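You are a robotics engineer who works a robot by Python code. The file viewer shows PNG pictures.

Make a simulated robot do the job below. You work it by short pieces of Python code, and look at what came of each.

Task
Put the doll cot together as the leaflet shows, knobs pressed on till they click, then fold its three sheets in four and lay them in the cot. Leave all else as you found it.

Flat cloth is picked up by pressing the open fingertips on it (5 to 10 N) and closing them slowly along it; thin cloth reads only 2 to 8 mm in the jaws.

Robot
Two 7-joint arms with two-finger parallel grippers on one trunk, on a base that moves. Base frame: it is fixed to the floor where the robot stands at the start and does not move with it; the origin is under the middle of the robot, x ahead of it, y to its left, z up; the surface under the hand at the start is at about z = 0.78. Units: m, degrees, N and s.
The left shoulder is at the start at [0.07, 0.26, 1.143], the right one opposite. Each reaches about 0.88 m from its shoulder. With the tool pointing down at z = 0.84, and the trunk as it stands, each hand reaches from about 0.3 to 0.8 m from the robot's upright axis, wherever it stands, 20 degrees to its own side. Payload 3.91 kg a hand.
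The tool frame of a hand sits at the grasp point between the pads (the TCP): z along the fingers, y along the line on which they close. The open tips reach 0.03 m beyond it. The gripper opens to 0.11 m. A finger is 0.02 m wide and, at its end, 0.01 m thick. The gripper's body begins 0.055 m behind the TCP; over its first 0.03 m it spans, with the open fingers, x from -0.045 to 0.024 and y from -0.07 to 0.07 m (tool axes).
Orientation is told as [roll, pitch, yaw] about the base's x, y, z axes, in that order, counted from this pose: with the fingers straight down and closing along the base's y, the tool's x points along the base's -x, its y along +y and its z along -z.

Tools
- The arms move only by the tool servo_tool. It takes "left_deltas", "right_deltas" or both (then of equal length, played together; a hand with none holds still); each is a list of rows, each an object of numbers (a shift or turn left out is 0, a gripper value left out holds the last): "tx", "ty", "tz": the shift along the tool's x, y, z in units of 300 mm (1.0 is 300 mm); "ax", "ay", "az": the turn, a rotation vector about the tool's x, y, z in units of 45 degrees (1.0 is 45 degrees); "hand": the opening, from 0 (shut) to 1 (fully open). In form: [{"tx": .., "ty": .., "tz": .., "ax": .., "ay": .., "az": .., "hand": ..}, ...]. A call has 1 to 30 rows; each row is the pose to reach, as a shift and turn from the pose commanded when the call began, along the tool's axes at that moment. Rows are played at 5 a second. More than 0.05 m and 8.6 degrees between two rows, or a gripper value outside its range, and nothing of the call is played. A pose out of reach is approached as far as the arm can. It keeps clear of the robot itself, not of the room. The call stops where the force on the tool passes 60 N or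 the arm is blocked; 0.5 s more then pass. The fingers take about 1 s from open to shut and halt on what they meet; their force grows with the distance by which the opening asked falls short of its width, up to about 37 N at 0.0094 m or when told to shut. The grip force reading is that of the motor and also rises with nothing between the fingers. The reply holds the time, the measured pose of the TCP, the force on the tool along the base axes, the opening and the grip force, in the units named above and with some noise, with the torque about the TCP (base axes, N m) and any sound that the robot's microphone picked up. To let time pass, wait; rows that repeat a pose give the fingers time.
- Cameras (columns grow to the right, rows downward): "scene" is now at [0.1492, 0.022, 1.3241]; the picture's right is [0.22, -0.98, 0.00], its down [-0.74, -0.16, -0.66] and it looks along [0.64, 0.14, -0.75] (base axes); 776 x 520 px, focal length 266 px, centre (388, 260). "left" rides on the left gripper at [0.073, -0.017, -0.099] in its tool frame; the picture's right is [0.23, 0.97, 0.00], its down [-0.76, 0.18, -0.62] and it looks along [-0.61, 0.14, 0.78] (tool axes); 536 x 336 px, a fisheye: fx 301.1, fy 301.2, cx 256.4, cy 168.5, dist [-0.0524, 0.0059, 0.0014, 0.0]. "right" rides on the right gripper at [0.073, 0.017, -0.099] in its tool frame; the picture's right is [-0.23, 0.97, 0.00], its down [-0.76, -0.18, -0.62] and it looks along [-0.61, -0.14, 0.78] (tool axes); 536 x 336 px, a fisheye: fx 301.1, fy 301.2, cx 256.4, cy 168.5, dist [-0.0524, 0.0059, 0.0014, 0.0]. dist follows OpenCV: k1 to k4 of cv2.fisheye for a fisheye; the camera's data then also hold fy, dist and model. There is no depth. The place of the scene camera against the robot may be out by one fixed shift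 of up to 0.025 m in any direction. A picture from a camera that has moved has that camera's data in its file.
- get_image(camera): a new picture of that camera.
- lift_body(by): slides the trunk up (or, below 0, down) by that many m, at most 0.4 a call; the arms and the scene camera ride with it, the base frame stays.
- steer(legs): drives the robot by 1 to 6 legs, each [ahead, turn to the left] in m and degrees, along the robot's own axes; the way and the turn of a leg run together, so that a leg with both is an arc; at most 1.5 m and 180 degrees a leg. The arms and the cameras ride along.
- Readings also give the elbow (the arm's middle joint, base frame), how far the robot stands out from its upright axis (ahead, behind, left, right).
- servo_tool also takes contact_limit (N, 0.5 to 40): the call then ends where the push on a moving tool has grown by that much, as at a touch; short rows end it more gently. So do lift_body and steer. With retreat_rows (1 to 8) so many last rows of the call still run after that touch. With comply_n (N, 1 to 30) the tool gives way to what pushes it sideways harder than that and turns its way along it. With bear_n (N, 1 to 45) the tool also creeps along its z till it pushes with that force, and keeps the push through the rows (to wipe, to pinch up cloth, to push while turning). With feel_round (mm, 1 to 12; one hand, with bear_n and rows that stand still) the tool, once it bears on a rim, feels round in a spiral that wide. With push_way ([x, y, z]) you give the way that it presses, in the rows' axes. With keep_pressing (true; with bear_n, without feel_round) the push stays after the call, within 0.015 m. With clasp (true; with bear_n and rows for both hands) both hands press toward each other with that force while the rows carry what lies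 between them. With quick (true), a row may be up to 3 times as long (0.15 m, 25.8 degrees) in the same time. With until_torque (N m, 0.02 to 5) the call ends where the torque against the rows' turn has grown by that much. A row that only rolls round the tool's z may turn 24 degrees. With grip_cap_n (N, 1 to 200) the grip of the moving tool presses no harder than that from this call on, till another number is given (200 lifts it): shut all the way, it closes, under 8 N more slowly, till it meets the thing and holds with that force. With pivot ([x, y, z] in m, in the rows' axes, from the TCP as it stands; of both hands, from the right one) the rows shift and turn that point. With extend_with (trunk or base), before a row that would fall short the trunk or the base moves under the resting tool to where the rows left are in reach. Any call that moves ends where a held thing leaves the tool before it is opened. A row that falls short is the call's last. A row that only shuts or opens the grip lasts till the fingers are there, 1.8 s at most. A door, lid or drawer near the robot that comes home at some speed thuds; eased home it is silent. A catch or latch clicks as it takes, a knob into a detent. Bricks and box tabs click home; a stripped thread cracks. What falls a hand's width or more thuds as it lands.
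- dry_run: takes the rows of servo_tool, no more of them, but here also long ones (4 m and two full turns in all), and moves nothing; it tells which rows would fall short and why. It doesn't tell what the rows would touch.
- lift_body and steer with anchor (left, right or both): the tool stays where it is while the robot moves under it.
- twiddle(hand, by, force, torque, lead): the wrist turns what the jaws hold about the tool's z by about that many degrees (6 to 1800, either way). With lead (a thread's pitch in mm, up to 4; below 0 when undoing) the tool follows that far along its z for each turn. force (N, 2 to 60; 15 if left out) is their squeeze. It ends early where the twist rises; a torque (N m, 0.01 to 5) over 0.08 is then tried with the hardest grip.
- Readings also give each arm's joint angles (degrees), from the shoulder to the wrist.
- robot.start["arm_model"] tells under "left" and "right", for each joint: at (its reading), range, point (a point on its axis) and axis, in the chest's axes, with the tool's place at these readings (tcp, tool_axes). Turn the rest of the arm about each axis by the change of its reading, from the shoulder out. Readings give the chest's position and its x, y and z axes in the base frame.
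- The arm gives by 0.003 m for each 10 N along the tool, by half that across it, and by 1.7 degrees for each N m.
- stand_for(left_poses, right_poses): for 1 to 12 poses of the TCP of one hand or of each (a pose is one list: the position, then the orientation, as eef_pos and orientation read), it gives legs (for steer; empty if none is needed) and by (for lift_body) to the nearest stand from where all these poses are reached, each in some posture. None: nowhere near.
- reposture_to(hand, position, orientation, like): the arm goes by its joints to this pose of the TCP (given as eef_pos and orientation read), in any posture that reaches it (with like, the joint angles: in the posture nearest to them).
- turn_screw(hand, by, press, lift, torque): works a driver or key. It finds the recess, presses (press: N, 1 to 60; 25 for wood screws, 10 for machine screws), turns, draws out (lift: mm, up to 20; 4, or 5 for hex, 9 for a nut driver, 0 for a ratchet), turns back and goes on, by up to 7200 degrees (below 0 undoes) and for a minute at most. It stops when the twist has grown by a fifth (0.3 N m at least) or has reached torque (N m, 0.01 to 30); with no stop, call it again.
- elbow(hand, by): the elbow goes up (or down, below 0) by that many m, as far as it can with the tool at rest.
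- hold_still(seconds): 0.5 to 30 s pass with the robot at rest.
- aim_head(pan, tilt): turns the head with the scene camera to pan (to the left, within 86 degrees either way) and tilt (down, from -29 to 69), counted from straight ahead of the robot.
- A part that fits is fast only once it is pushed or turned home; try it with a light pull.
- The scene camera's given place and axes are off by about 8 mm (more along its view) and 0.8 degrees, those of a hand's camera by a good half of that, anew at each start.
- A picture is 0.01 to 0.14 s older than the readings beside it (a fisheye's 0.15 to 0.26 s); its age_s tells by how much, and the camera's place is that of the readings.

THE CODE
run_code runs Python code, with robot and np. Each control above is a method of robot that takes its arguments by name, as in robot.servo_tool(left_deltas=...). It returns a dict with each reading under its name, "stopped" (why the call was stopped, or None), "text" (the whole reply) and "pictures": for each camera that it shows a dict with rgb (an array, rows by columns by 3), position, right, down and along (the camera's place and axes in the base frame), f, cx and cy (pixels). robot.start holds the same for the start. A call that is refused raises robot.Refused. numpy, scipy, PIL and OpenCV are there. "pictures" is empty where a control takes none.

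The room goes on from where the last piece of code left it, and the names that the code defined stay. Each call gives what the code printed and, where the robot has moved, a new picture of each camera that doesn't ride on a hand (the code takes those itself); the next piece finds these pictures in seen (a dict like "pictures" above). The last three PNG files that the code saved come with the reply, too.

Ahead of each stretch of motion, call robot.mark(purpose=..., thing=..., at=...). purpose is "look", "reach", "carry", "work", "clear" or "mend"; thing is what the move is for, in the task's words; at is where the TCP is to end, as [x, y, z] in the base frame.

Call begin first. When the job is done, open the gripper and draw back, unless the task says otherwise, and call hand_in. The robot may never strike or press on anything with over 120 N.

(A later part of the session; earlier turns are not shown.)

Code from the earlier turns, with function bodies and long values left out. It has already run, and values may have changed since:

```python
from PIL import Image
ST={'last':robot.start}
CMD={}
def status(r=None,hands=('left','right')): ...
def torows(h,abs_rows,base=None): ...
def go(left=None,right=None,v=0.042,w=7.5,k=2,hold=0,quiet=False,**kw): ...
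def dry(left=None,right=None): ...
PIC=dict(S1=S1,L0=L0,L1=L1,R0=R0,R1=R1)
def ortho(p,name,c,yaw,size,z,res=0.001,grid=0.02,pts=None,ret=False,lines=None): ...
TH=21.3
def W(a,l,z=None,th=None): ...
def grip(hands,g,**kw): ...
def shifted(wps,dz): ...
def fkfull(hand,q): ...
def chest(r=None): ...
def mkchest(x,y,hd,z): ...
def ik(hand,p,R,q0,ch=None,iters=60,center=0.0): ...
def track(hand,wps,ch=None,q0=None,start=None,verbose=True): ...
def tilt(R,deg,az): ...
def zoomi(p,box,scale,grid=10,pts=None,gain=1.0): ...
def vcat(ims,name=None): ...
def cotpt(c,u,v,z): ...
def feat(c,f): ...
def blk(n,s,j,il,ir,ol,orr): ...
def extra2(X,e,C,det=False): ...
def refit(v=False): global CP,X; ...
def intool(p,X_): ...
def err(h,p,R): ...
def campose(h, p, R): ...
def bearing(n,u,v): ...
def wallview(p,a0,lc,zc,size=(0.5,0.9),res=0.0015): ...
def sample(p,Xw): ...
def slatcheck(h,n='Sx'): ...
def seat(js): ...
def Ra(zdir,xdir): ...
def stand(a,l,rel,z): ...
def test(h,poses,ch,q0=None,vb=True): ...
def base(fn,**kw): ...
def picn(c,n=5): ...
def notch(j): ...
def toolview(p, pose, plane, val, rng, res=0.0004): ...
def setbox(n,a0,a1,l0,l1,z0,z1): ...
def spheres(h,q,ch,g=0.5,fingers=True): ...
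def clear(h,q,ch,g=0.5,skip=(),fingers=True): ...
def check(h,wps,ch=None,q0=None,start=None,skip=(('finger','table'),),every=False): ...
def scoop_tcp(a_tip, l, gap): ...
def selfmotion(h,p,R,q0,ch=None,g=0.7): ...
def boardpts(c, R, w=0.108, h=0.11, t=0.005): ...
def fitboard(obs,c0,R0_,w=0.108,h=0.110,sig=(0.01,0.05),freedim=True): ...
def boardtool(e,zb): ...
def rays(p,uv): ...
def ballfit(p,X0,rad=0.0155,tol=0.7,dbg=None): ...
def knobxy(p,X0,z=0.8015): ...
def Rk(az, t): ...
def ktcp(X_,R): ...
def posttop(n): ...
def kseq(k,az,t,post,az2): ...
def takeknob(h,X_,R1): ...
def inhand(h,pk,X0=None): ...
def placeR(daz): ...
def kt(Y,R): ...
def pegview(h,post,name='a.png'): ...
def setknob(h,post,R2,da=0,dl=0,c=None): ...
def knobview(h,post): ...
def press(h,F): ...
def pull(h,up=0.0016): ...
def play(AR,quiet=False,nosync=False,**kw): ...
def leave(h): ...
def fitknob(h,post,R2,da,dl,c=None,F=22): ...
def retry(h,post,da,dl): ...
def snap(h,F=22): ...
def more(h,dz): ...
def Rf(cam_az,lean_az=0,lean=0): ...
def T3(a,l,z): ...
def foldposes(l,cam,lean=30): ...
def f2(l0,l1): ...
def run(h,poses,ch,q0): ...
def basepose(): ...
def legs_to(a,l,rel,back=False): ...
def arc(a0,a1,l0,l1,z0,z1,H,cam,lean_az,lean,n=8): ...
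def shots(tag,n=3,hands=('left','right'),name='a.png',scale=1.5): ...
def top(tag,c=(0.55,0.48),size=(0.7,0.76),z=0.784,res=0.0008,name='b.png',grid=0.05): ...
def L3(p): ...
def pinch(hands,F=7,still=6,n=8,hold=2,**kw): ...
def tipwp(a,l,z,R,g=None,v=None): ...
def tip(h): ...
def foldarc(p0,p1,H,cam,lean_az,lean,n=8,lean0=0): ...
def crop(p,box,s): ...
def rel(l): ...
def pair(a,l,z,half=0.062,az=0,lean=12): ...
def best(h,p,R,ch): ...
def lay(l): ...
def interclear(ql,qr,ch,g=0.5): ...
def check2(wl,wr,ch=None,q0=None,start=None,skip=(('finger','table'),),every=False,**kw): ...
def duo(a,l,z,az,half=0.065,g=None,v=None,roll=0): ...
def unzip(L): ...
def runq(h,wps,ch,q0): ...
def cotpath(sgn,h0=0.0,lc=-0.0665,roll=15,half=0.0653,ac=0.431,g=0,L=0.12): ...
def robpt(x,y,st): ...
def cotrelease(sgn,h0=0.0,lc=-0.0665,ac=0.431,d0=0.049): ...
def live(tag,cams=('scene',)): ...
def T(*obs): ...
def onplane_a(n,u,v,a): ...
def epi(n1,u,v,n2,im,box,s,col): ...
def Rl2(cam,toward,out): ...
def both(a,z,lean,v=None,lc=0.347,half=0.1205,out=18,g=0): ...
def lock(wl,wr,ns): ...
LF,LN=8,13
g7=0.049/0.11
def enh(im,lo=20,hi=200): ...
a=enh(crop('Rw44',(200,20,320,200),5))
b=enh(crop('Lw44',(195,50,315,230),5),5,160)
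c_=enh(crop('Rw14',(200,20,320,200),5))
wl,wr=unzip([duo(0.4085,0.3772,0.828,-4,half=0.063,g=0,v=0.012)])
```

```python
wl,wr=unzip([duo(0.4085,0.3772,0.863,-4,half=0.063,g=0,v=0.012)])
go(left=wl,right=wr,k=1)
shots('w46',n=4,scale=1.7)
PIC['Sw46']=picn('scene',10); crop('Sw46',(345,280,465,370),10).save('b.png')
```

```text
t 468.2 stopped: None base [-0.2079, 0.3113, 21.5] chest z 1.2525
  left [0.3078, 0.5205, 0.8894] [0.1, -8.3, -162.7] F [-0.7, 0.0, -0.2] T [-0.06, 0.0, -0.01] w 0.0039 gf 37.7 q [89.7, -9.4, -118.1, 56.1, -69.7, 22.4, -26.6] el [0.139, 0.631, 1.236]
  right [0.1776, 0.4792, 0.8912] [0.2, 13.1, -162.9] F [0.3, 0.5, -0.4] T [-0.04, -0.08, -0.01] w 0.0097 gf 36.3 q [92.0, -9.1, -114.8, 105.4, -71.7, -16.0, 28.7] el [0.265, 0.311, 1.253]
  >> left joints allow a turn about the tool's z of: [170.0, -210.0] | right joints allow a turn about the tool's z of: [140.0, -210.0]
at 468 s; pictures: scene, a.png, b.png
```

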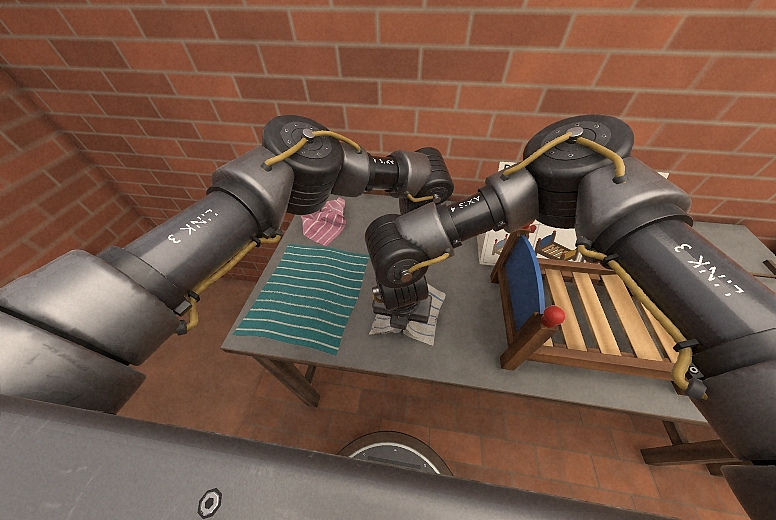

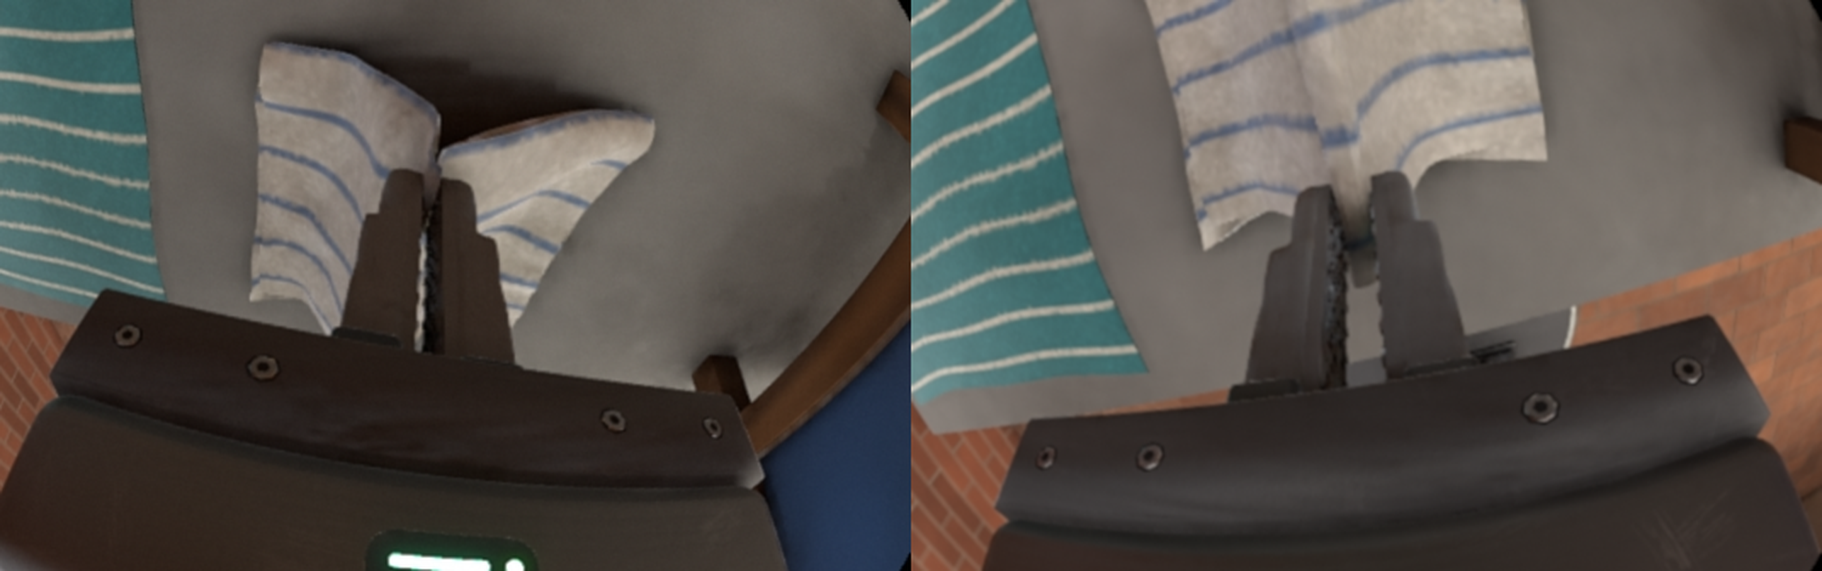

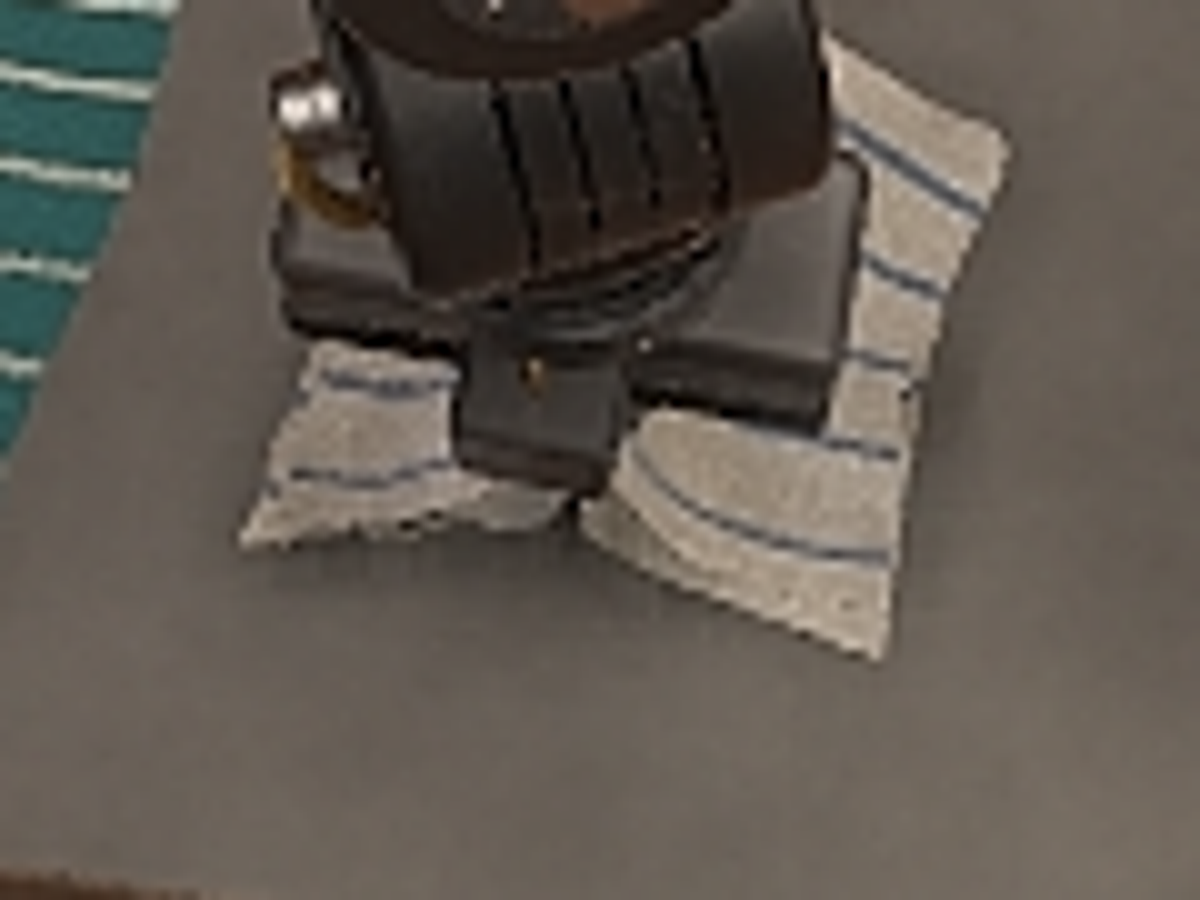

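```python
ch=chest();q0=ST['last']['right_joint angles']
for da,dl in((0,0),(0.04,-0.03),(0.04,-0.08)):
  for az in(-4,15,30):
    for pit in(40,50,60):
        R=Rk(az,pit);o,q=run('right',[('',*CMD['right'][:2]),('',*tipwp(0.35+da,0.38+dl,0.838,R)[:2])],ch,q0)
        print(da,dl,az,pit,o[1],q.round(),clear('right',q,ch,0.5,(('finger','table'),)))
r=robot.dry_run(right_deltas=torows('right',[tipwp(0.35,0.38,0.838,Rk(15,50),0.5)]));print(r['text'])
```

```text
0 0 -4 40 25 [  87.  -22. -129.  108.  -83.  -41.   54.] (0.102, 'block', 'table')
0 0 -4 50 68 [  85.  -22. -133.  107.  -83.  -48.   55.] (0.087, 'block', 'table')
0 0 -4 60 110 [  82.  -22. -137.  103.  -83.  -56.   54.] (0.066, 'block', 'table')
0 0 15 40 0 [  87.  -19. -131.  115.  -80.  -53.   41.] (0.1, 'block', 'table')
0 0 15 50 29 [  85.  -22. -138.  114.  -83.  -62.   49.] (0.083, 'block', 'table')
0 0 15 60 66 [  81.  -22. -143.  110.  -83.  -71.   50.] (0.063, 'block', 'table')
0 0 30 40 0 [  83.   -2. -125.  119.  -60.  -62.   -3.] (0.091, 'fore', 'NL')
0 0 30 50 0 [  83.  -10. -135.  120.  -65.  -76.   14.] (0.083, 'block', 'table')
0 0 30 60 8 [  70.   -3. -127.  117.  -78.  -94.   12.] (0.013, 'upper', 'NL')
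0.04 -0.03 -4 40 0 [  88.  -20. -132.  107.  -82.  -42.   52.] (0.1, 'block', 'table')
0.04 -0.03 -4 50 34 [  87.  -22. -138.  106.  -83.  -48.   58.] (0.086, 'block', 'table')
0.04 -0.03 -4 60 77 [  84.  -22. -141.  103.  -83.  -55.   58.] (0.068, 'block', 'table')
0.04 -0.03 15 40 0 [  86.   -7. -128.  114.  -70.  -57.   21.] (0.1, 'block', 'table')
0.04 -0.03 15 50 0 [  86.  -20. -142.  114.  -83.  -64.   52.] (0.083, 'block', 'table')
0.04 -0.03 15 60 40 [  84.  -22. -146.  110.  -83.  -69.   53.] (0.07, 'block', 'table')
0.04 -0.03 30 40 0 [  83.   10. -123.  118.  -42.  -59.  -29.] (0.051, 'fore', 'NL')
0.04 -0.03 30 50 0 [  87.    4. -146.  119.    3.  -71.  -51.] (0.023, 'fore', 'NL')
0.04 -0.03 30 60 6 [  80.  -13. -146.  115.  -83.  -89.   41.] (0.066, 'block', 'table')
0.04 -0.08 -4 40 0 [  89.  -15. -135.  115.  -82.  -46.   56.] (0.1, 'block', 'table')
0.04 -0.08 -4 50 26 [  89.  -22. -145.  113.  -83.  -50.   67.] (0.086, 'block', 'table')
0.04 -0.08 -4 60 73 [  87.  -22. -146.  109.  -83.  -53.   65.] (0.077, 'block', 'table')
0.04 -0.08 15 40 0 [  86.    1. -129.  120.  -67.  -61.   16.] (0.081, 'j6', 'NL')
0.04 -0.08 15 50 5 [  86.  -15. -146.  119.  -83.  -70.   53.] (0.079, 'house', 'NL')
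0.04 -0.08 15 60 76 [  88.  -22. -146.  115.  -83.  -63.   57.] (0.089, 'block', 'table')
0.04 -0.08 30 40 0 [  80.   21. -123.  122.  -32.  -60.  -45.] (0.008, 'j5', 'NL')
0.04 -0.08 30 50 0 [  79.   19. -146.  122.   35.  -67.  -92.] (-0.026, 'fore', 'NL')
0.04 -0.08 30 60 9 [  79.   -5. -146.  119.  -83.  -95.   38.] (0.041, 'fore', 'NL')
right hand would fall short: row 1 (row 1: joint 2, 5 at its end (1 is at the shoulder); short by 0.008 m and 8.0 degrees; another posture of the arm reaches the last pose; with extend_with the robot looks for a place from which the rows are in reach)
at 468 s; pictures: scene
```

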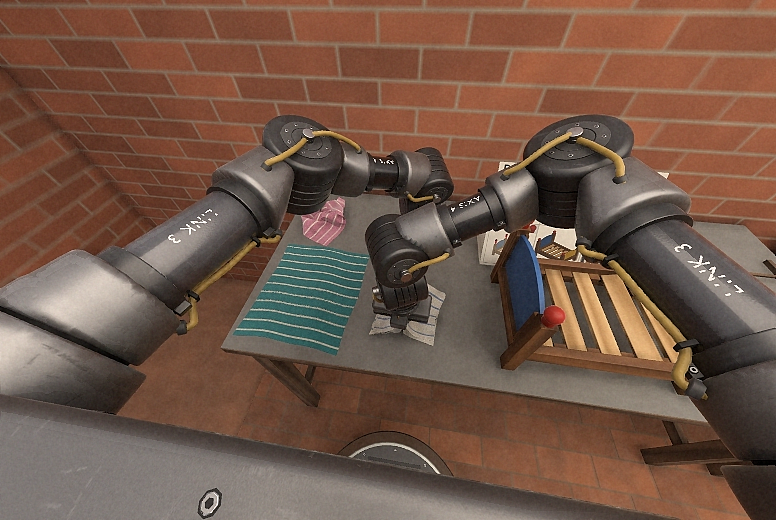

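```python
robot.mark(purpose='mend',thing='white striped sheet',at=L3(T3(0.33,0.375,0.85)))
g11=0.06/0.11; Rc=Rk(24,44)
q=tip('right')
wr=[tipwp(q[0],q[1],q[2],CMD['right'][1],0.3,0.001),tipwp(0.335,0.379,0.862,Rk(8,26),g11),tipwp(0.322,0.373,0.848,Rc,g11)]
wl=[(CMD['left'][0],CMD['left'][1],None)]
check2(wl,wr+[tipwp(0.346,0.383,0.823,Rc,g11)]); dry(right=wr+[tipwp(0.346,0.383,0.823,Rc,g11)])
```

```text
13 rows; inter (0.034, 'block', 'cam') ik {'left': 0.0, 'right': 0.0} clear {'left': (0.163, 'house', 'table'), 'right': (0.078, 'block', 'table')}
  end [  90.   -9. -118.   57.  -70.   22.  -26.] [  82.  -14. -133.  116.  -75.  -66.   27.]
13 rows: every row is in reach
at 468 s; pictures: scene
```

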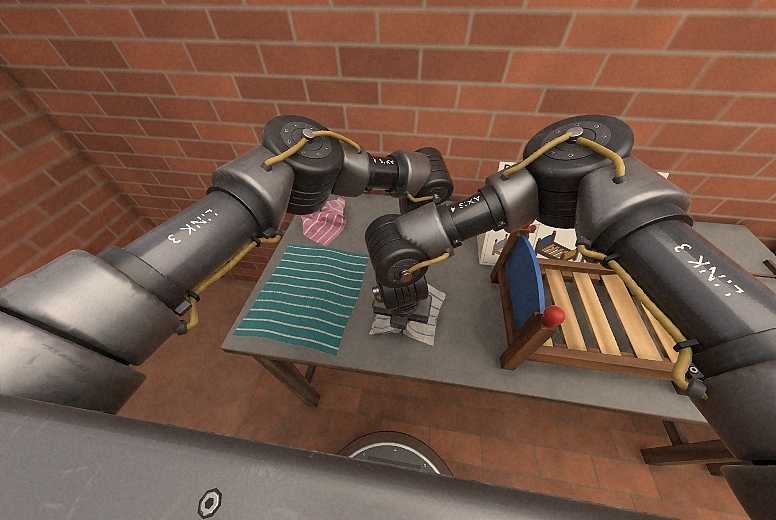

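```python
go(right=wr,k=1,w=6.5)
shots('w47',n=5,scale=1.7)
PIC['Sw47']=picn('scene',8); crop('Sw47',(345,280,465,370),10).save('b.png'); crop('Rw47',(130,0,420,200),5).save('c.png')
```

```text
t 471.4 stopped: None base [-0.2079, 0.3113, 21.5] chest z 1.2522
  right [0.1531, 0.4522, 0.8669] [-0.4, 42.4, -136.1] F [-0.7, 0.2, 0.8] T [-0.1, -0.02, -0.06] w 0.0597 gf 0.1 q [87.5, -23.1, -137.5, 122.8, -84.0, -60.4, 50.0] el [0.208, 0.374, 1.215]
  >> right joints allow a turn about the tool's z of: [120.0, -220.0]
at 471 s; pictures: scene, a.png, b.png, c.png
```

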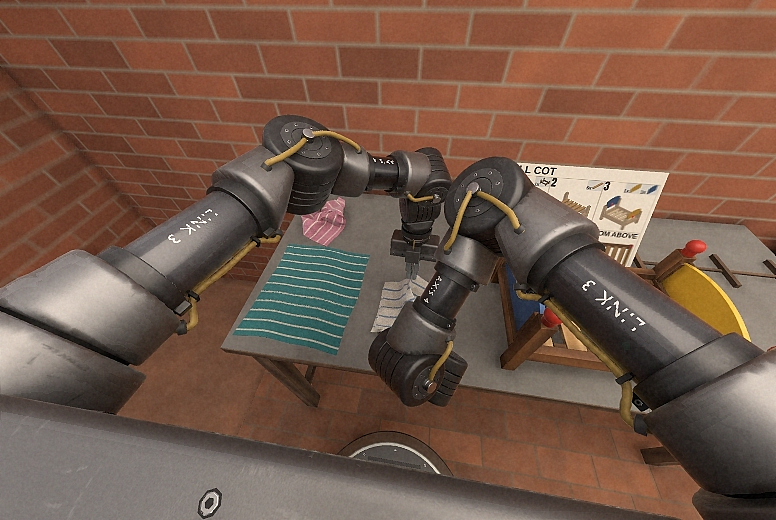

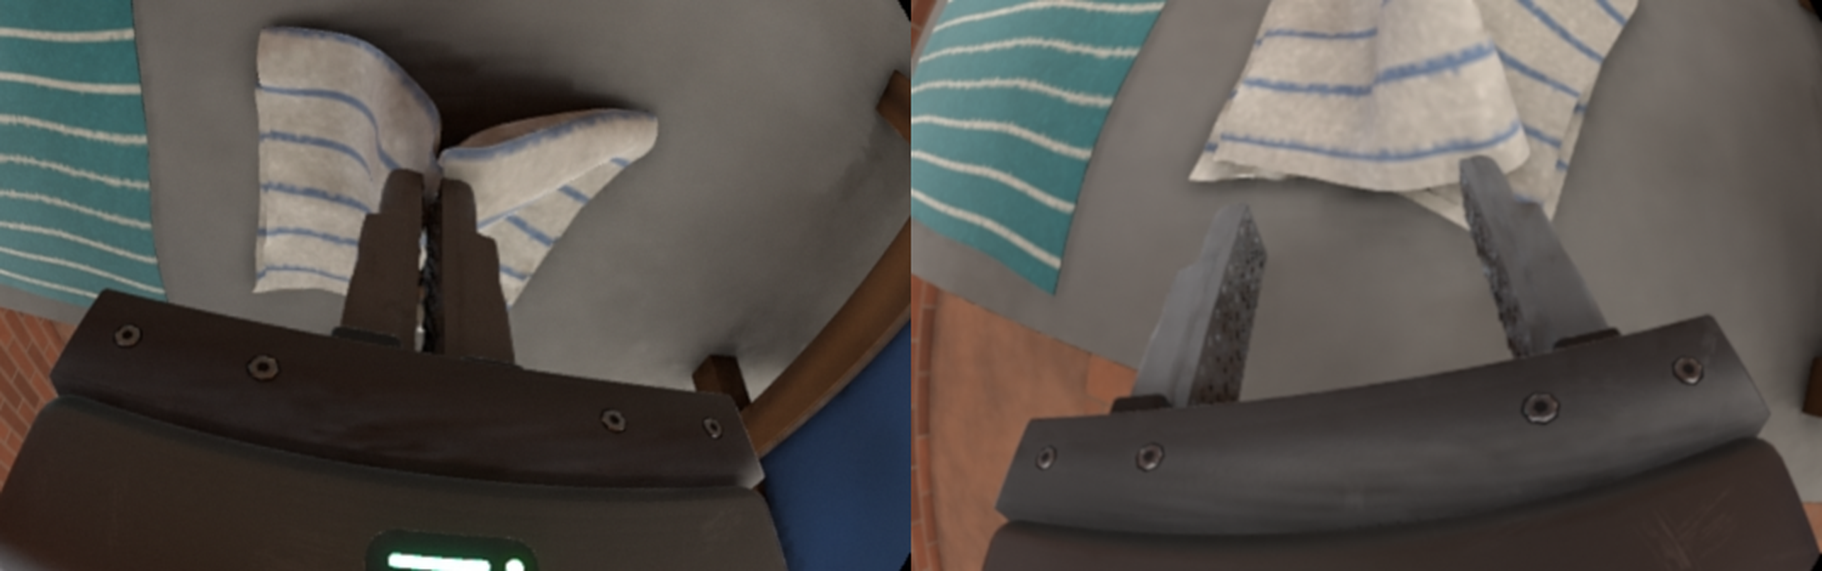

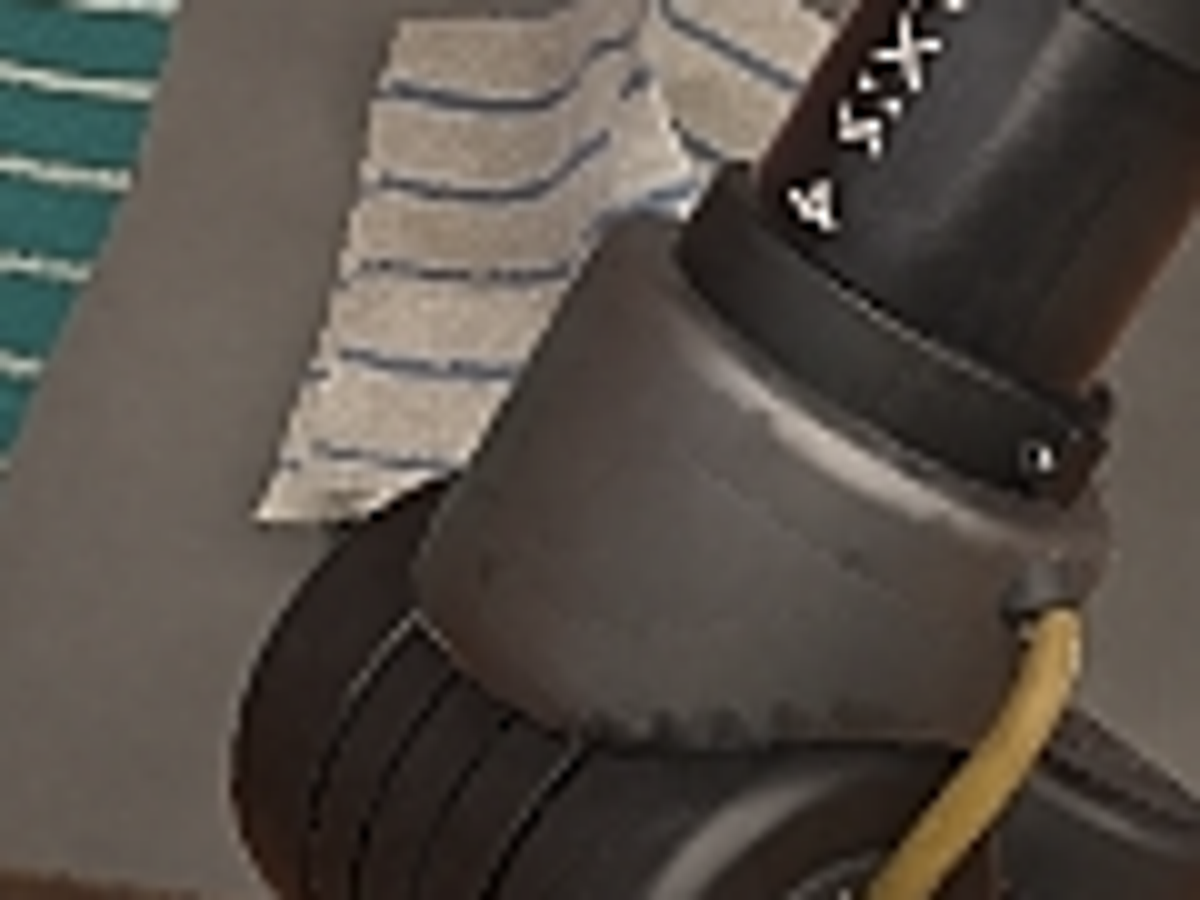

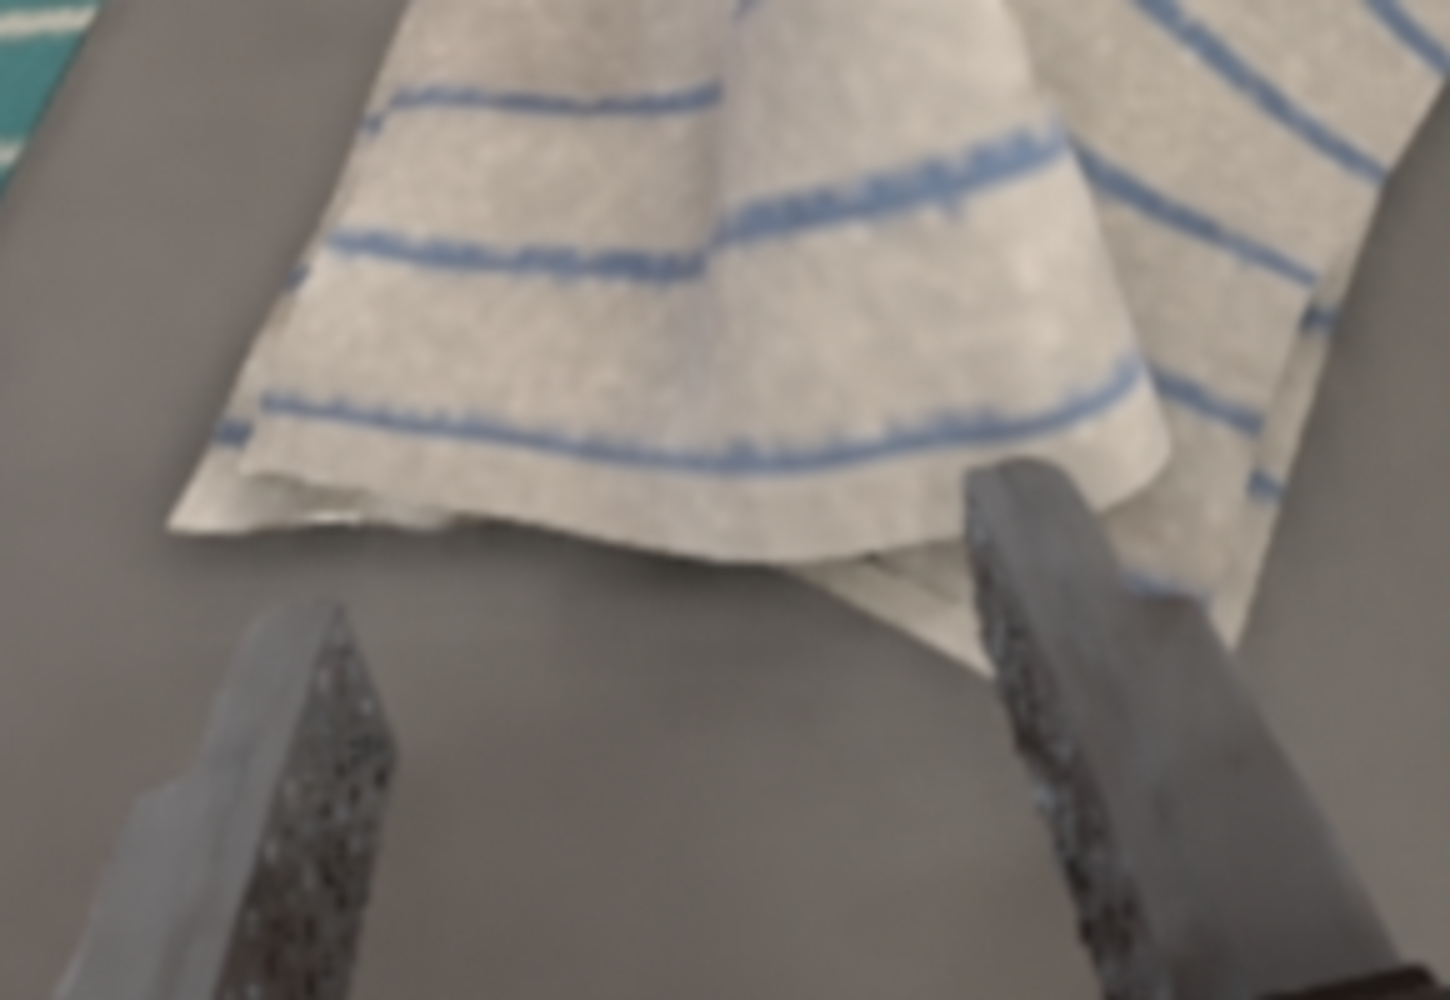

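```python
a=ortho(PIC['Lw47'],None,W(0.40,0.375),TH,(0.26,0.26),0.783,res=0.0004,grid=0.02);b=ortho(PIC['Rw47'],None,W(0.36,0.375),TH,(0.26,0.26),0.783,res=0.0004,grid=0.02)
Image.fromarray(np.hstack([np.array(a),np.array(b)])).save('a.png')
def Rs(az,pit,side):
    """fingers point toward az, pitched pit from vertical; jaws close in that vertical plane; camera to the left (side=+1) or right (-1)"""
    a_,t_=np.radians(az),np.radians(pit)
    return Ra((np.cos(a_)*np.sin(t_),np.sin(a_)*np.sin(t_),-np.cos(t_)),(-np.sin(a_)*side,np.cos(a_)*side,0))
for st in[(a,l,rel,z) for a in(-0.2,-0.27) for l in(0.40,0.5,0.6) for rel in(0,-15,-30) for z in(1.25,)]:
    ch=stand(*st);s=''
    for pit in(45,55):
        el,ql=runq('left',[tipwp(0.355,0.372,z_,Rf(0,0,3)) for z_ in(0.783,1.0,1.2)],ch,[90,10,-115,80,-65,20,0])
        er,qr=runq('right',[tipwp(0.20,0.375,0.77,Rs(0,pit,-1))]+[tipwp(0.237,0.375,z_,Rs(0,pit,-1)) for z_ in(0.783,1.0,1.2)],ch,[90,0,-125,110,-65,-40,100])
        s+=f'  pit{pit}: L{el} R{er} j7={qr[6]:.0f}'
    print(st,s)
```

```text
(-0.2, 0.4, 0, 1.25)   pit45: L0 R40 j7=138  pit55: L0 R82 j7=151
(-0.2, 0.4, -15, 1.25)   pit45: L0 R27 j7=122  pit55: L0 R98 j7=-41
(-0.2, 0.4, -30, 1.25)   pit45: L0 R87 j7=-60  pit55: L0 R49 j7=-50
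(-0.2, 0.5, 0, 1.25)   pit45: L52 R48 j7=127  pit55: L52 R144 j7=-59
(-0.2, 0.5, -15, 1.25)   pit45: L0 R0 j7=119  pit55: L0 R46 j7=133
(-0.2, 0.5, -30, 1.25)   pit45: L0 R90 j7=-67  pit55: L0 R50 j7=-61
(-0.2, 0.6, 0, 1.25)   pit45: L132 R163 j7=-65  pit55: L132 R132 j7=-62
(-0.2, 0.6, -15, 1.25)   pit45: L39 R4 j7=104  pit55: L39 R67 j7=-62
(-0.2, 0.6, -30, 1.25)   pit45: L0 R0 j7=90  pit55: L0 R37 j7=-75
(-0.27, 0.4, 0, 1.25)   pit45: L26 R0 j7=122  pit55: L26 R28 j7=135
(-0.27, 0.4, -15, 1.25)   pit45: L0 R81 j7=-51  pit55: L0 R50 j7=-40
(-0.27, 0.4, -30, 1.25)   pit45: L0 R64 j7=-79  pit55: L0 R19 j7=-70
(-0.27, 0.5, 0, 1.25)   pit45: L98 R0 j7=119  pit55: L98 R36 j7=131
(-0.27, 0.5, -15, 1.25)   pit45: L22 R0 j7=103  pit55: L22 R51 j7=-58
(-0.27, 0.5, -30, 1.25)   pit45: L0 R0 j7=86  pit55: L0 R0 j7=-67
(-0.27, 0.6, 0, 1.25)   pit45: L231 R6 j7=104  pit55: L231 R67 j7=-65
(-0.27, 0.6, -15, 1.25)   pit45: L68 R0 j7=92  pit55: L68 R38 j7=-73
(-0.27, 0.6, -30, 1.25)   pit45: L23 R0 j7=75  pit55: L23 R0 j7=80
at 471 s; pictures: a.png
```

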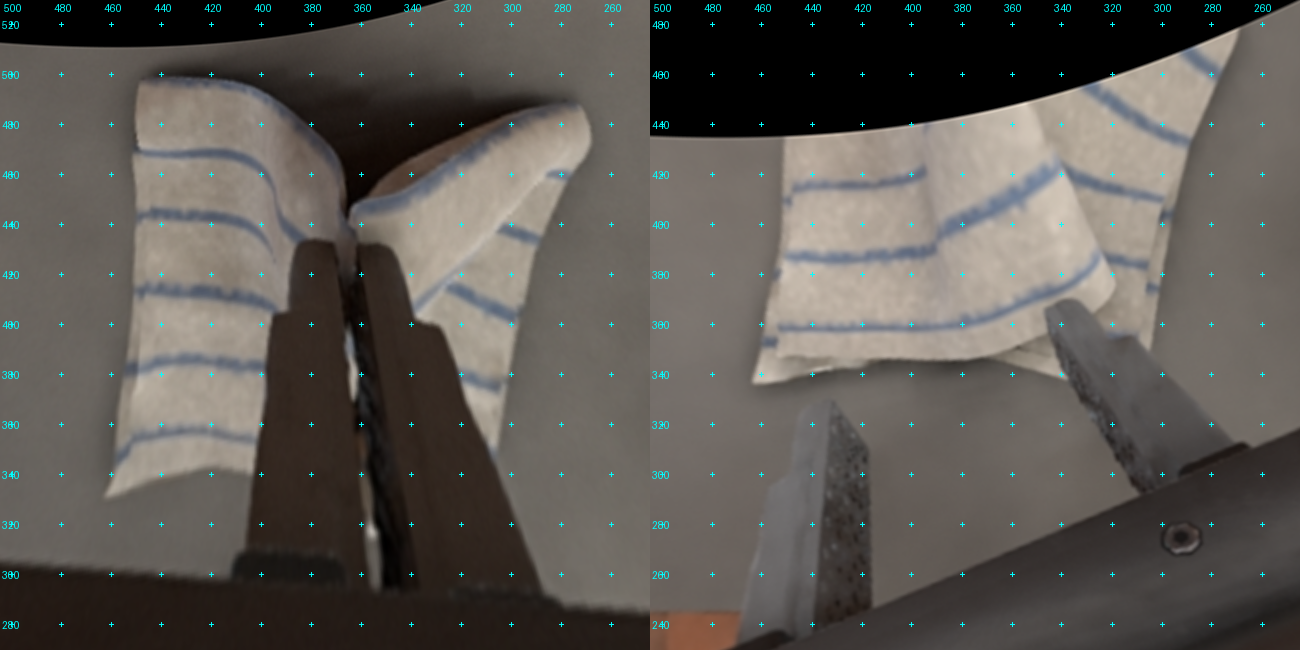

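```python
status()
shots('z0',3)
top('z0',c=(0.48,0.42),size=(0.56,0.8),res=0.0007)
Image.fromarray(PIC['Sz0']['rgb']).resize((1552,1040),Image.LANCZOS).save('c.png')
```

```text
t 471.4 stopped: None base [-0.2079, 0.3113, 21.5] chest z 1.2522
  left [0.3083, 0.5205, 0.8891] [0.1, -8.2, -162.7] F [-0.2, 0.5, -0.2] T [-0.1, -0.04, 0.0] w 0.0039 gf 36.8 q [89.7, -9.4, -118.1, 56.1, -69.6, 22.4, -26.6] el [0.139, 0.631, 1.236]
  right [0.1531, 0.4522, 0.8669] [-0.4, 42.4, -136.1] F [-0.7, 0.2, 0.8] T [-0.1, -0.02, -0.06] w 0.0597 gf 0.1 q [87.5, -23.1, -137.5, 122.8, -84.0, -60.4, 50.0] el [0.208, 0.374, 1.215]
  >> right joints allow a turn about the tool's z of: [120.0, -220.0]
at 471 s; pictures: a.png, b.png, c.png
```

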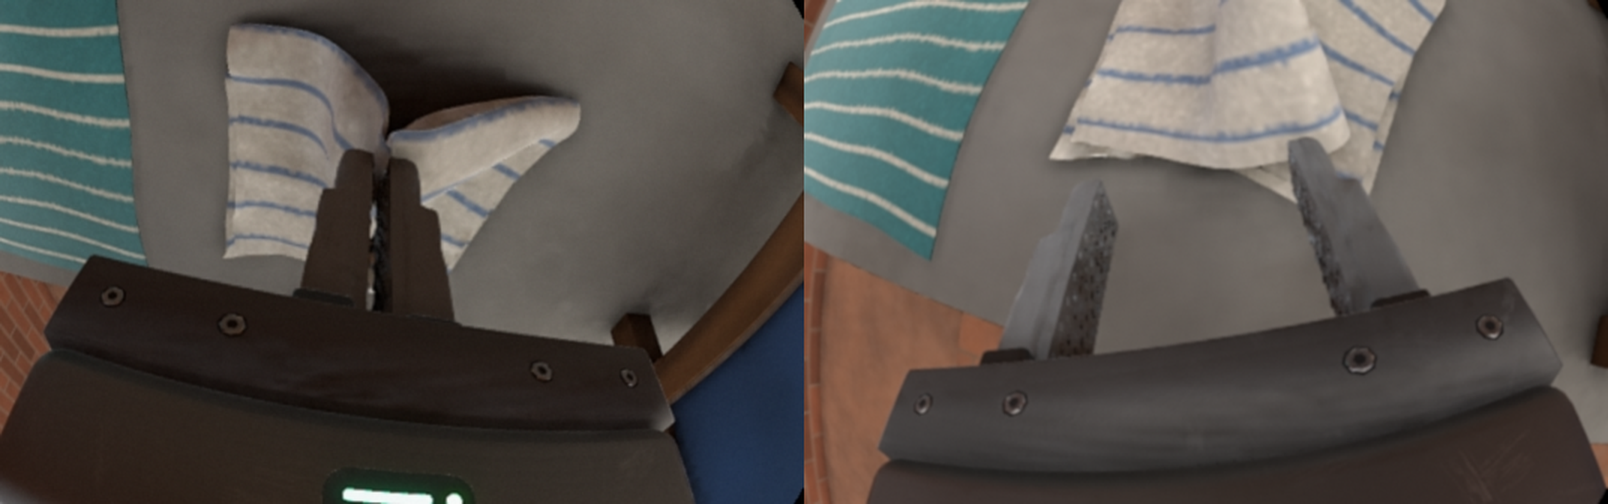

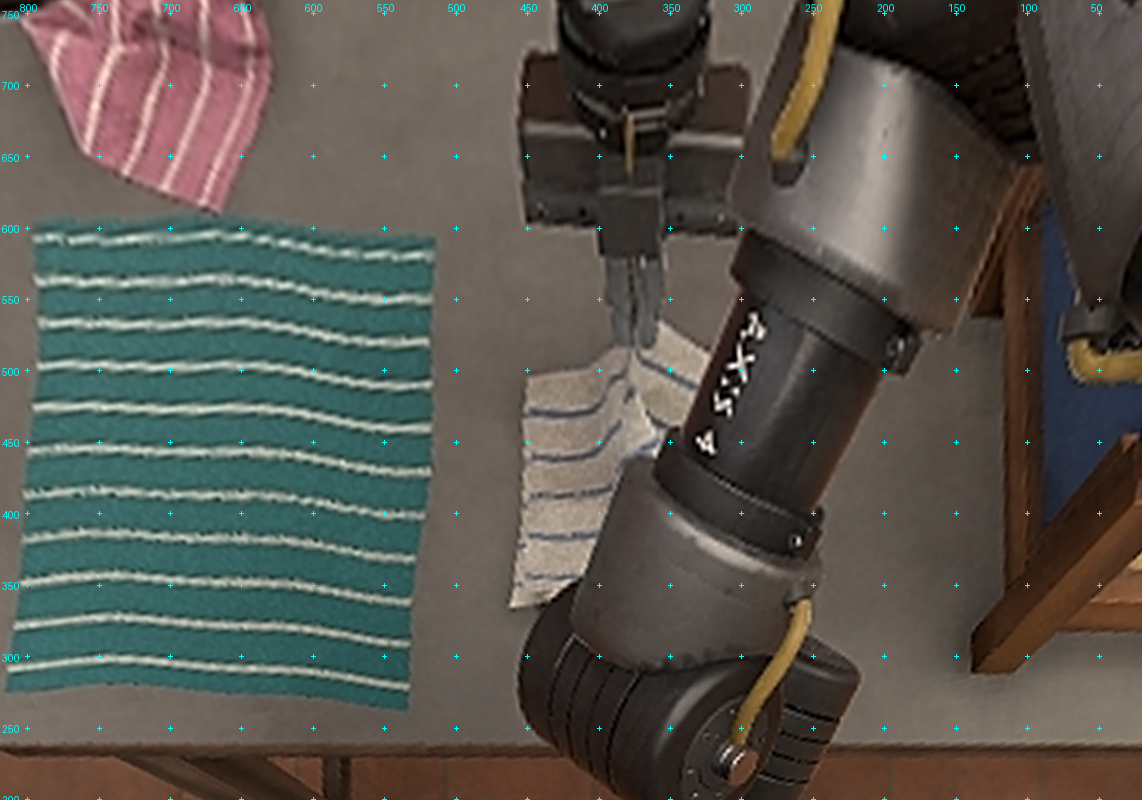

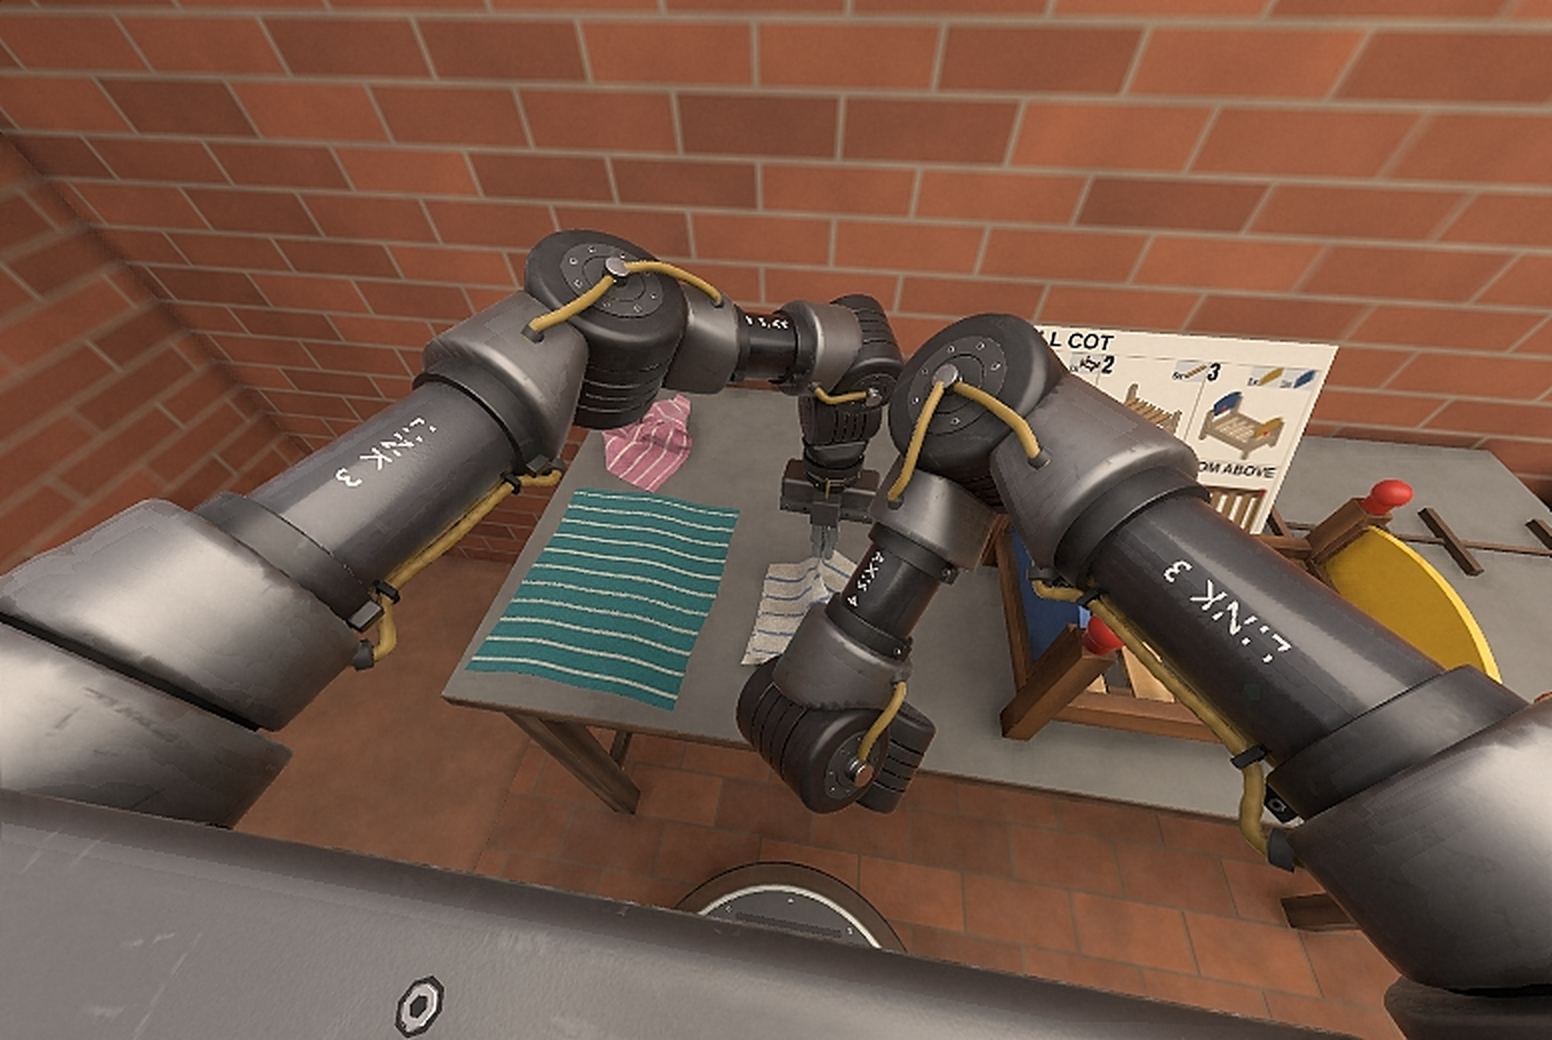

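```python
i1=ortho(PIC['Rz0'],None,W(0.41,0.37),TH,(0.26,0.28),0.7835,res=0.0004,grid=0.02)
i2=ortho(PIC['Lz0'],None,W(0.41,0.37),TH,(0.26,0.28),0.7835,res=0.0004,grid=0.02)
Image.fromarray(np.hstack([np.array(i1),np.array(i2)])).save('a.png')
print(tip('left'),tip('right'),LF,LN)
```

```text
[0.472  0.3732 0.8594] [0.3255 0.3737 0.8447] 8 13
at 471 s; pictures: a.png
```

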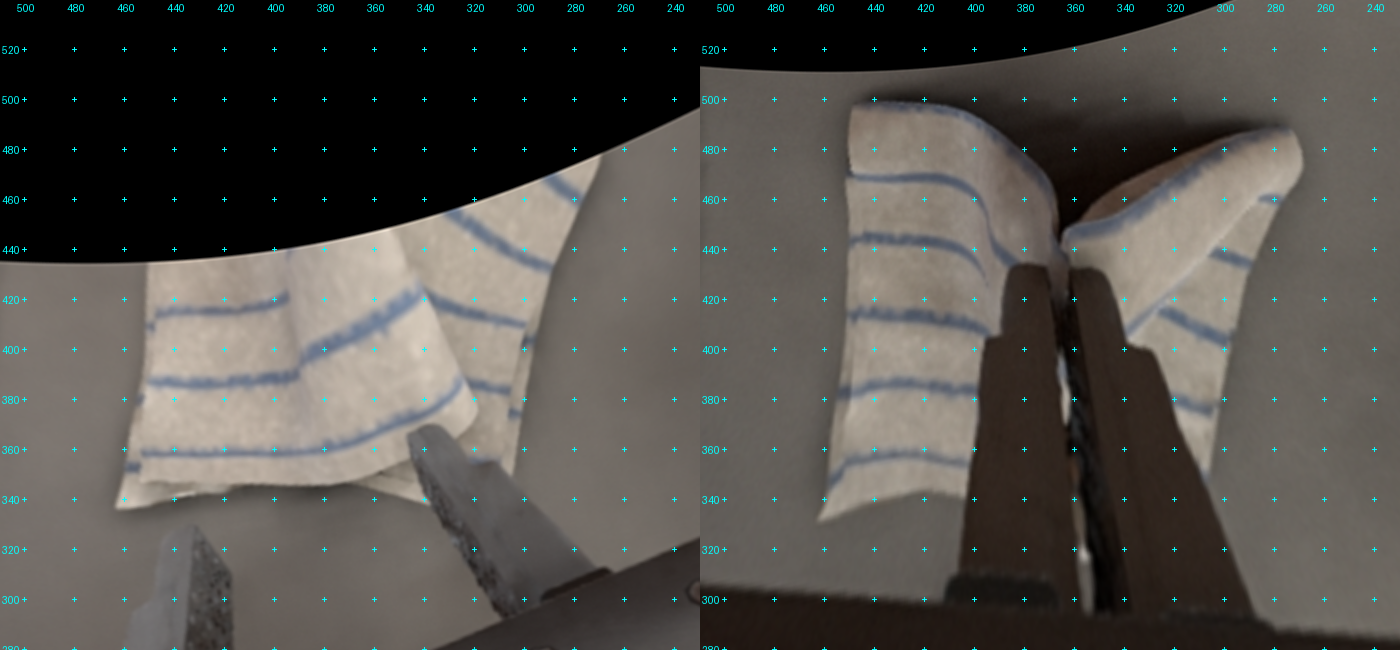

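```python
RR1=Rk(15,20)
RL0=CMD['left'][1]
wr=[tipwp(0.355,0.318,0.835,Rk(20,30),0.1),tipwp(0.388,0.313,0.802,RR1,0),tipwp(0.390,0.313,0.7875,RR1,0,0.01)]
qr=check('right',wr)
qr2=check('right',[tipwp(0.385,0.235,0.7865,RR1,0),tipwp(0.265,0.228,0.7865,Rk(15,10),0)],q0=qr,start=wr[-1])
for RLx in (Rf(-4,0,8),Rf(-4,0,0),Rf(-4,180,10)):
    wl=[tipwp(0.478,0.35,0.80,RL0,0),tipwp(0.47,0.36,0.83,RL0,0.3),tipwp(0.39,0.44,0.81,RLx,0),tipwp(0.39,0.44,0.785,RLx,0),tipwp(0.39,0.485,0.785,RLx,0),tipwp(0.265,0.485,0.785,RLx,0)]
    ql=check('left',wl)
print(ST['last']['text'])
```

```text
right min clearance ((0.064, 'fore', 'NL'), 6) worst ik 0.0 end (0.064, 'fore', 'NL') [  81.    7. -119.  105.  -60.  -36.  -10.]
Traceback (most recent call last):
  File "code182", line 5, in <module>
    qr2=check('right',[tipwp(0.385,0.235,0.7865,RR1,0),tipwp(0.265,0.228,0.7865,Rk(15,10),0)],q0=qr,start=wr[-1])
  File "code56", line 33, in check
    for i,(p,R,g) in enumerate(plan(h,wps,start=start)):
                               ~~~~^^^^^^^^^^^^^^^^^^^
  File "code5", line 24, in plan
    p0,R0_,g0=start or CMD[h]
    ^^^^^^^^^
ValueError: too many values to unpack (expected 3)
at 471 s; pictures: none, as the robot has not moved
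```

```python
qr2=check('right',[tipwp(0.385,0.235,0.7865,RR1,0),tipwp(0.265,0.228,0.7865,Rk(15,10),0)],q0=qr,start=wr[-1][:3])
for RLx in (Rf(-4,0,8),Rf(-4,0,0),Rf(-4,180,10)):
    wl=[tipwp(0.478,0.35,0.80,RL0,0),tipwp(0.47,0.36,0.83,RL0,0.3),tipwp(0.39,0.44,0.81,RLx,0),tipwp(0.39,0.44,0.785,RLx,0),tipwp(0.39,0.485,0.785,RLx,0),tipwp(0.265,0.485,0.785,RLx,0)]
    ql=check('left',wl)
print(ST['last']['text'])
def duoS(a,l,z,az=0,half=0.064,g=None,v=None,roll=0,pit=45,side=-1,rr=None,gl=None):
    d=np.array([np.cos(np.radians(az)),np.sin(np.radians(az))])
    Rl=Rf(az,az,LF);Rr=Rs(az,pit,side)
    if roll: Rl=tilt(Rl,roll,TH+az+90+180)
    rr=roll if rr is None else rr
    if rr: Rr=tilt(Rr,rr,TH+az+90+180)
    return tipwp(a+d[0]*half,l+d[1]*half,z+0.001,Rl,g if gl is None else gl,v),tipwp(a-d[0]*half,l-d[1]*half,z+0.003,Rr,g,v)
import time
t0=time.time()
res=[]
for rel in (0,-15,-30,-45):
  for a0 in (-0.27,-0.2,-0.14):
    for l0 in (0.36,0.45,0.55,0.65):
        ch=stand(a0,l0,rel,1.25)
        seq=[duoS(0.30,0.357,0.785),duoS(0.30,0.357,0.97),duoS(0.32,0.357,1.12)]
        L,R=unzip(seq)
        R=[tipwp(0.225,0.357,0.76,Rs(0,45,-1))]+R
        el,q1=runq('left',L,ch,ql); er,q2=runq('right',R,ch,qr2)
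        res.append((rel,a0,l0,el,er))
        if el<4 and er<4: print(res[-1],q1.round(),q2.round(),interclear(q1,q2,ch))
print(time.time()-t0)
```

```text
right min clearance ((0.019, 'fore', 'NL'), 3) worst ik 0.0 end (0.027, 'fore', 'NL') [  78.   15. -120.  127.  -71.  -40.    6.]
left min clearance ((0.083, 'house', 'table'), 8) worst ik 0.0 end (0.083, 'house', 'table') [  78.   15. -115.  114.  -68.  -13.    3.]
left min clearance ((0.084, 'house', 'table'), 8) worst ik 0.0 end (0.084, 'house', 'table') [  79.   13. -117.  119.  -69.  -24.   10.]
left min clearance ((0.082, 'house', 'table'), 8) worst ik 0.0 end (0.082, 'house', 'table') [  79.    8. -122.  125.  -73.  -37.   23.]
time_s: 471.4
left_eef_pos: [0.3083, 0.5205, 0.8891]
left_orientation: [0.1, -8.2, -162.7]
left_wrist_force: [-0.2, 0.5, -0.2]
left_ft_torque: [-0.1, -0.04, 0.0]
left_width: 0.0039
left_grasp_force: 36.8
left_joint angles: [89.7, -9.4, -118.1, 56.1, -69.6, 22.4, -26.6]
left_elbow: [0.139, 0.631, 1.236]
right_eef_pos: [0.1531, 0.4522, 0.8669]
right_orientation: [-0.4, 42.4, -136.1]
right_wrist_force: [-0.7, 0.2, 0.8]
right_ft_torque: [-0.1, -0.02, -0.06]
right_width: 0.0597
right_grasp_force: 0.1
right_joint angles: [87.5, -23.1, -137.5, 122.8, -84.0, -60.4, 50.0]
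right_elbow: [0.208, 0.374, 1.215]
right joints allow a turn about the tool's z of: [120.0, -220.0]
trunk travel left (down, up): [-0.763, 0.177]
robot x, y, heading: [-0.2079, 0.3113, 21.5]
stands out: [0.67, 0.28, 0.32, 0.34]
chest position: [-0.2061, 0.3105, 1.2522]
chest axes: [[0.9302, 0.367, -0.0004], [-0.367, 0.9302, 0.0001], [0.0004, 0.0, 1.0]]
head pan, tilt: [7.9, 50.0]
(-30, -0.27, 0.45, 0, 0) [ 120.   14. -129.   61.  -81.   47.  -21.] [  50.  -22.  -55.  105.   18. -111.  -71.] (0.093, 'block', 'finger')
(-30, -0.14, 0.65, 0, 0) [ 118.  -15. -131.   46.  -75.   60.   -3.] [ 119.   20. -101.  139.  -68.  -27.   89.] (0.093, 'block', 'finger')
(-45, -0.27, 0.55, 0, 0) [ 122.   25. -129.   66.  -82.   43.  -12.] [ 94. -15. -74.  88. -79. -34.  51.] (0.093, 'block', 'finger')
(-45, -0.2, 0.65, 0, 0) [ 118.   12. -125.   60.  -81.   46.   -3.] [ 97.   4. -78. 108. -75. -28.  55.] (0.093, 'block', 'finger')
(-45, -0.14, 0.65, 0, 0) [ 120.   15. -116.   76.  -78.   39.   14.] [105.   9. -85. 123. -72. -26.  68.] (0.093, 'block', 'finger')
5.361130237579346
at 471 s; pictures: none, as the robot has not moved
```

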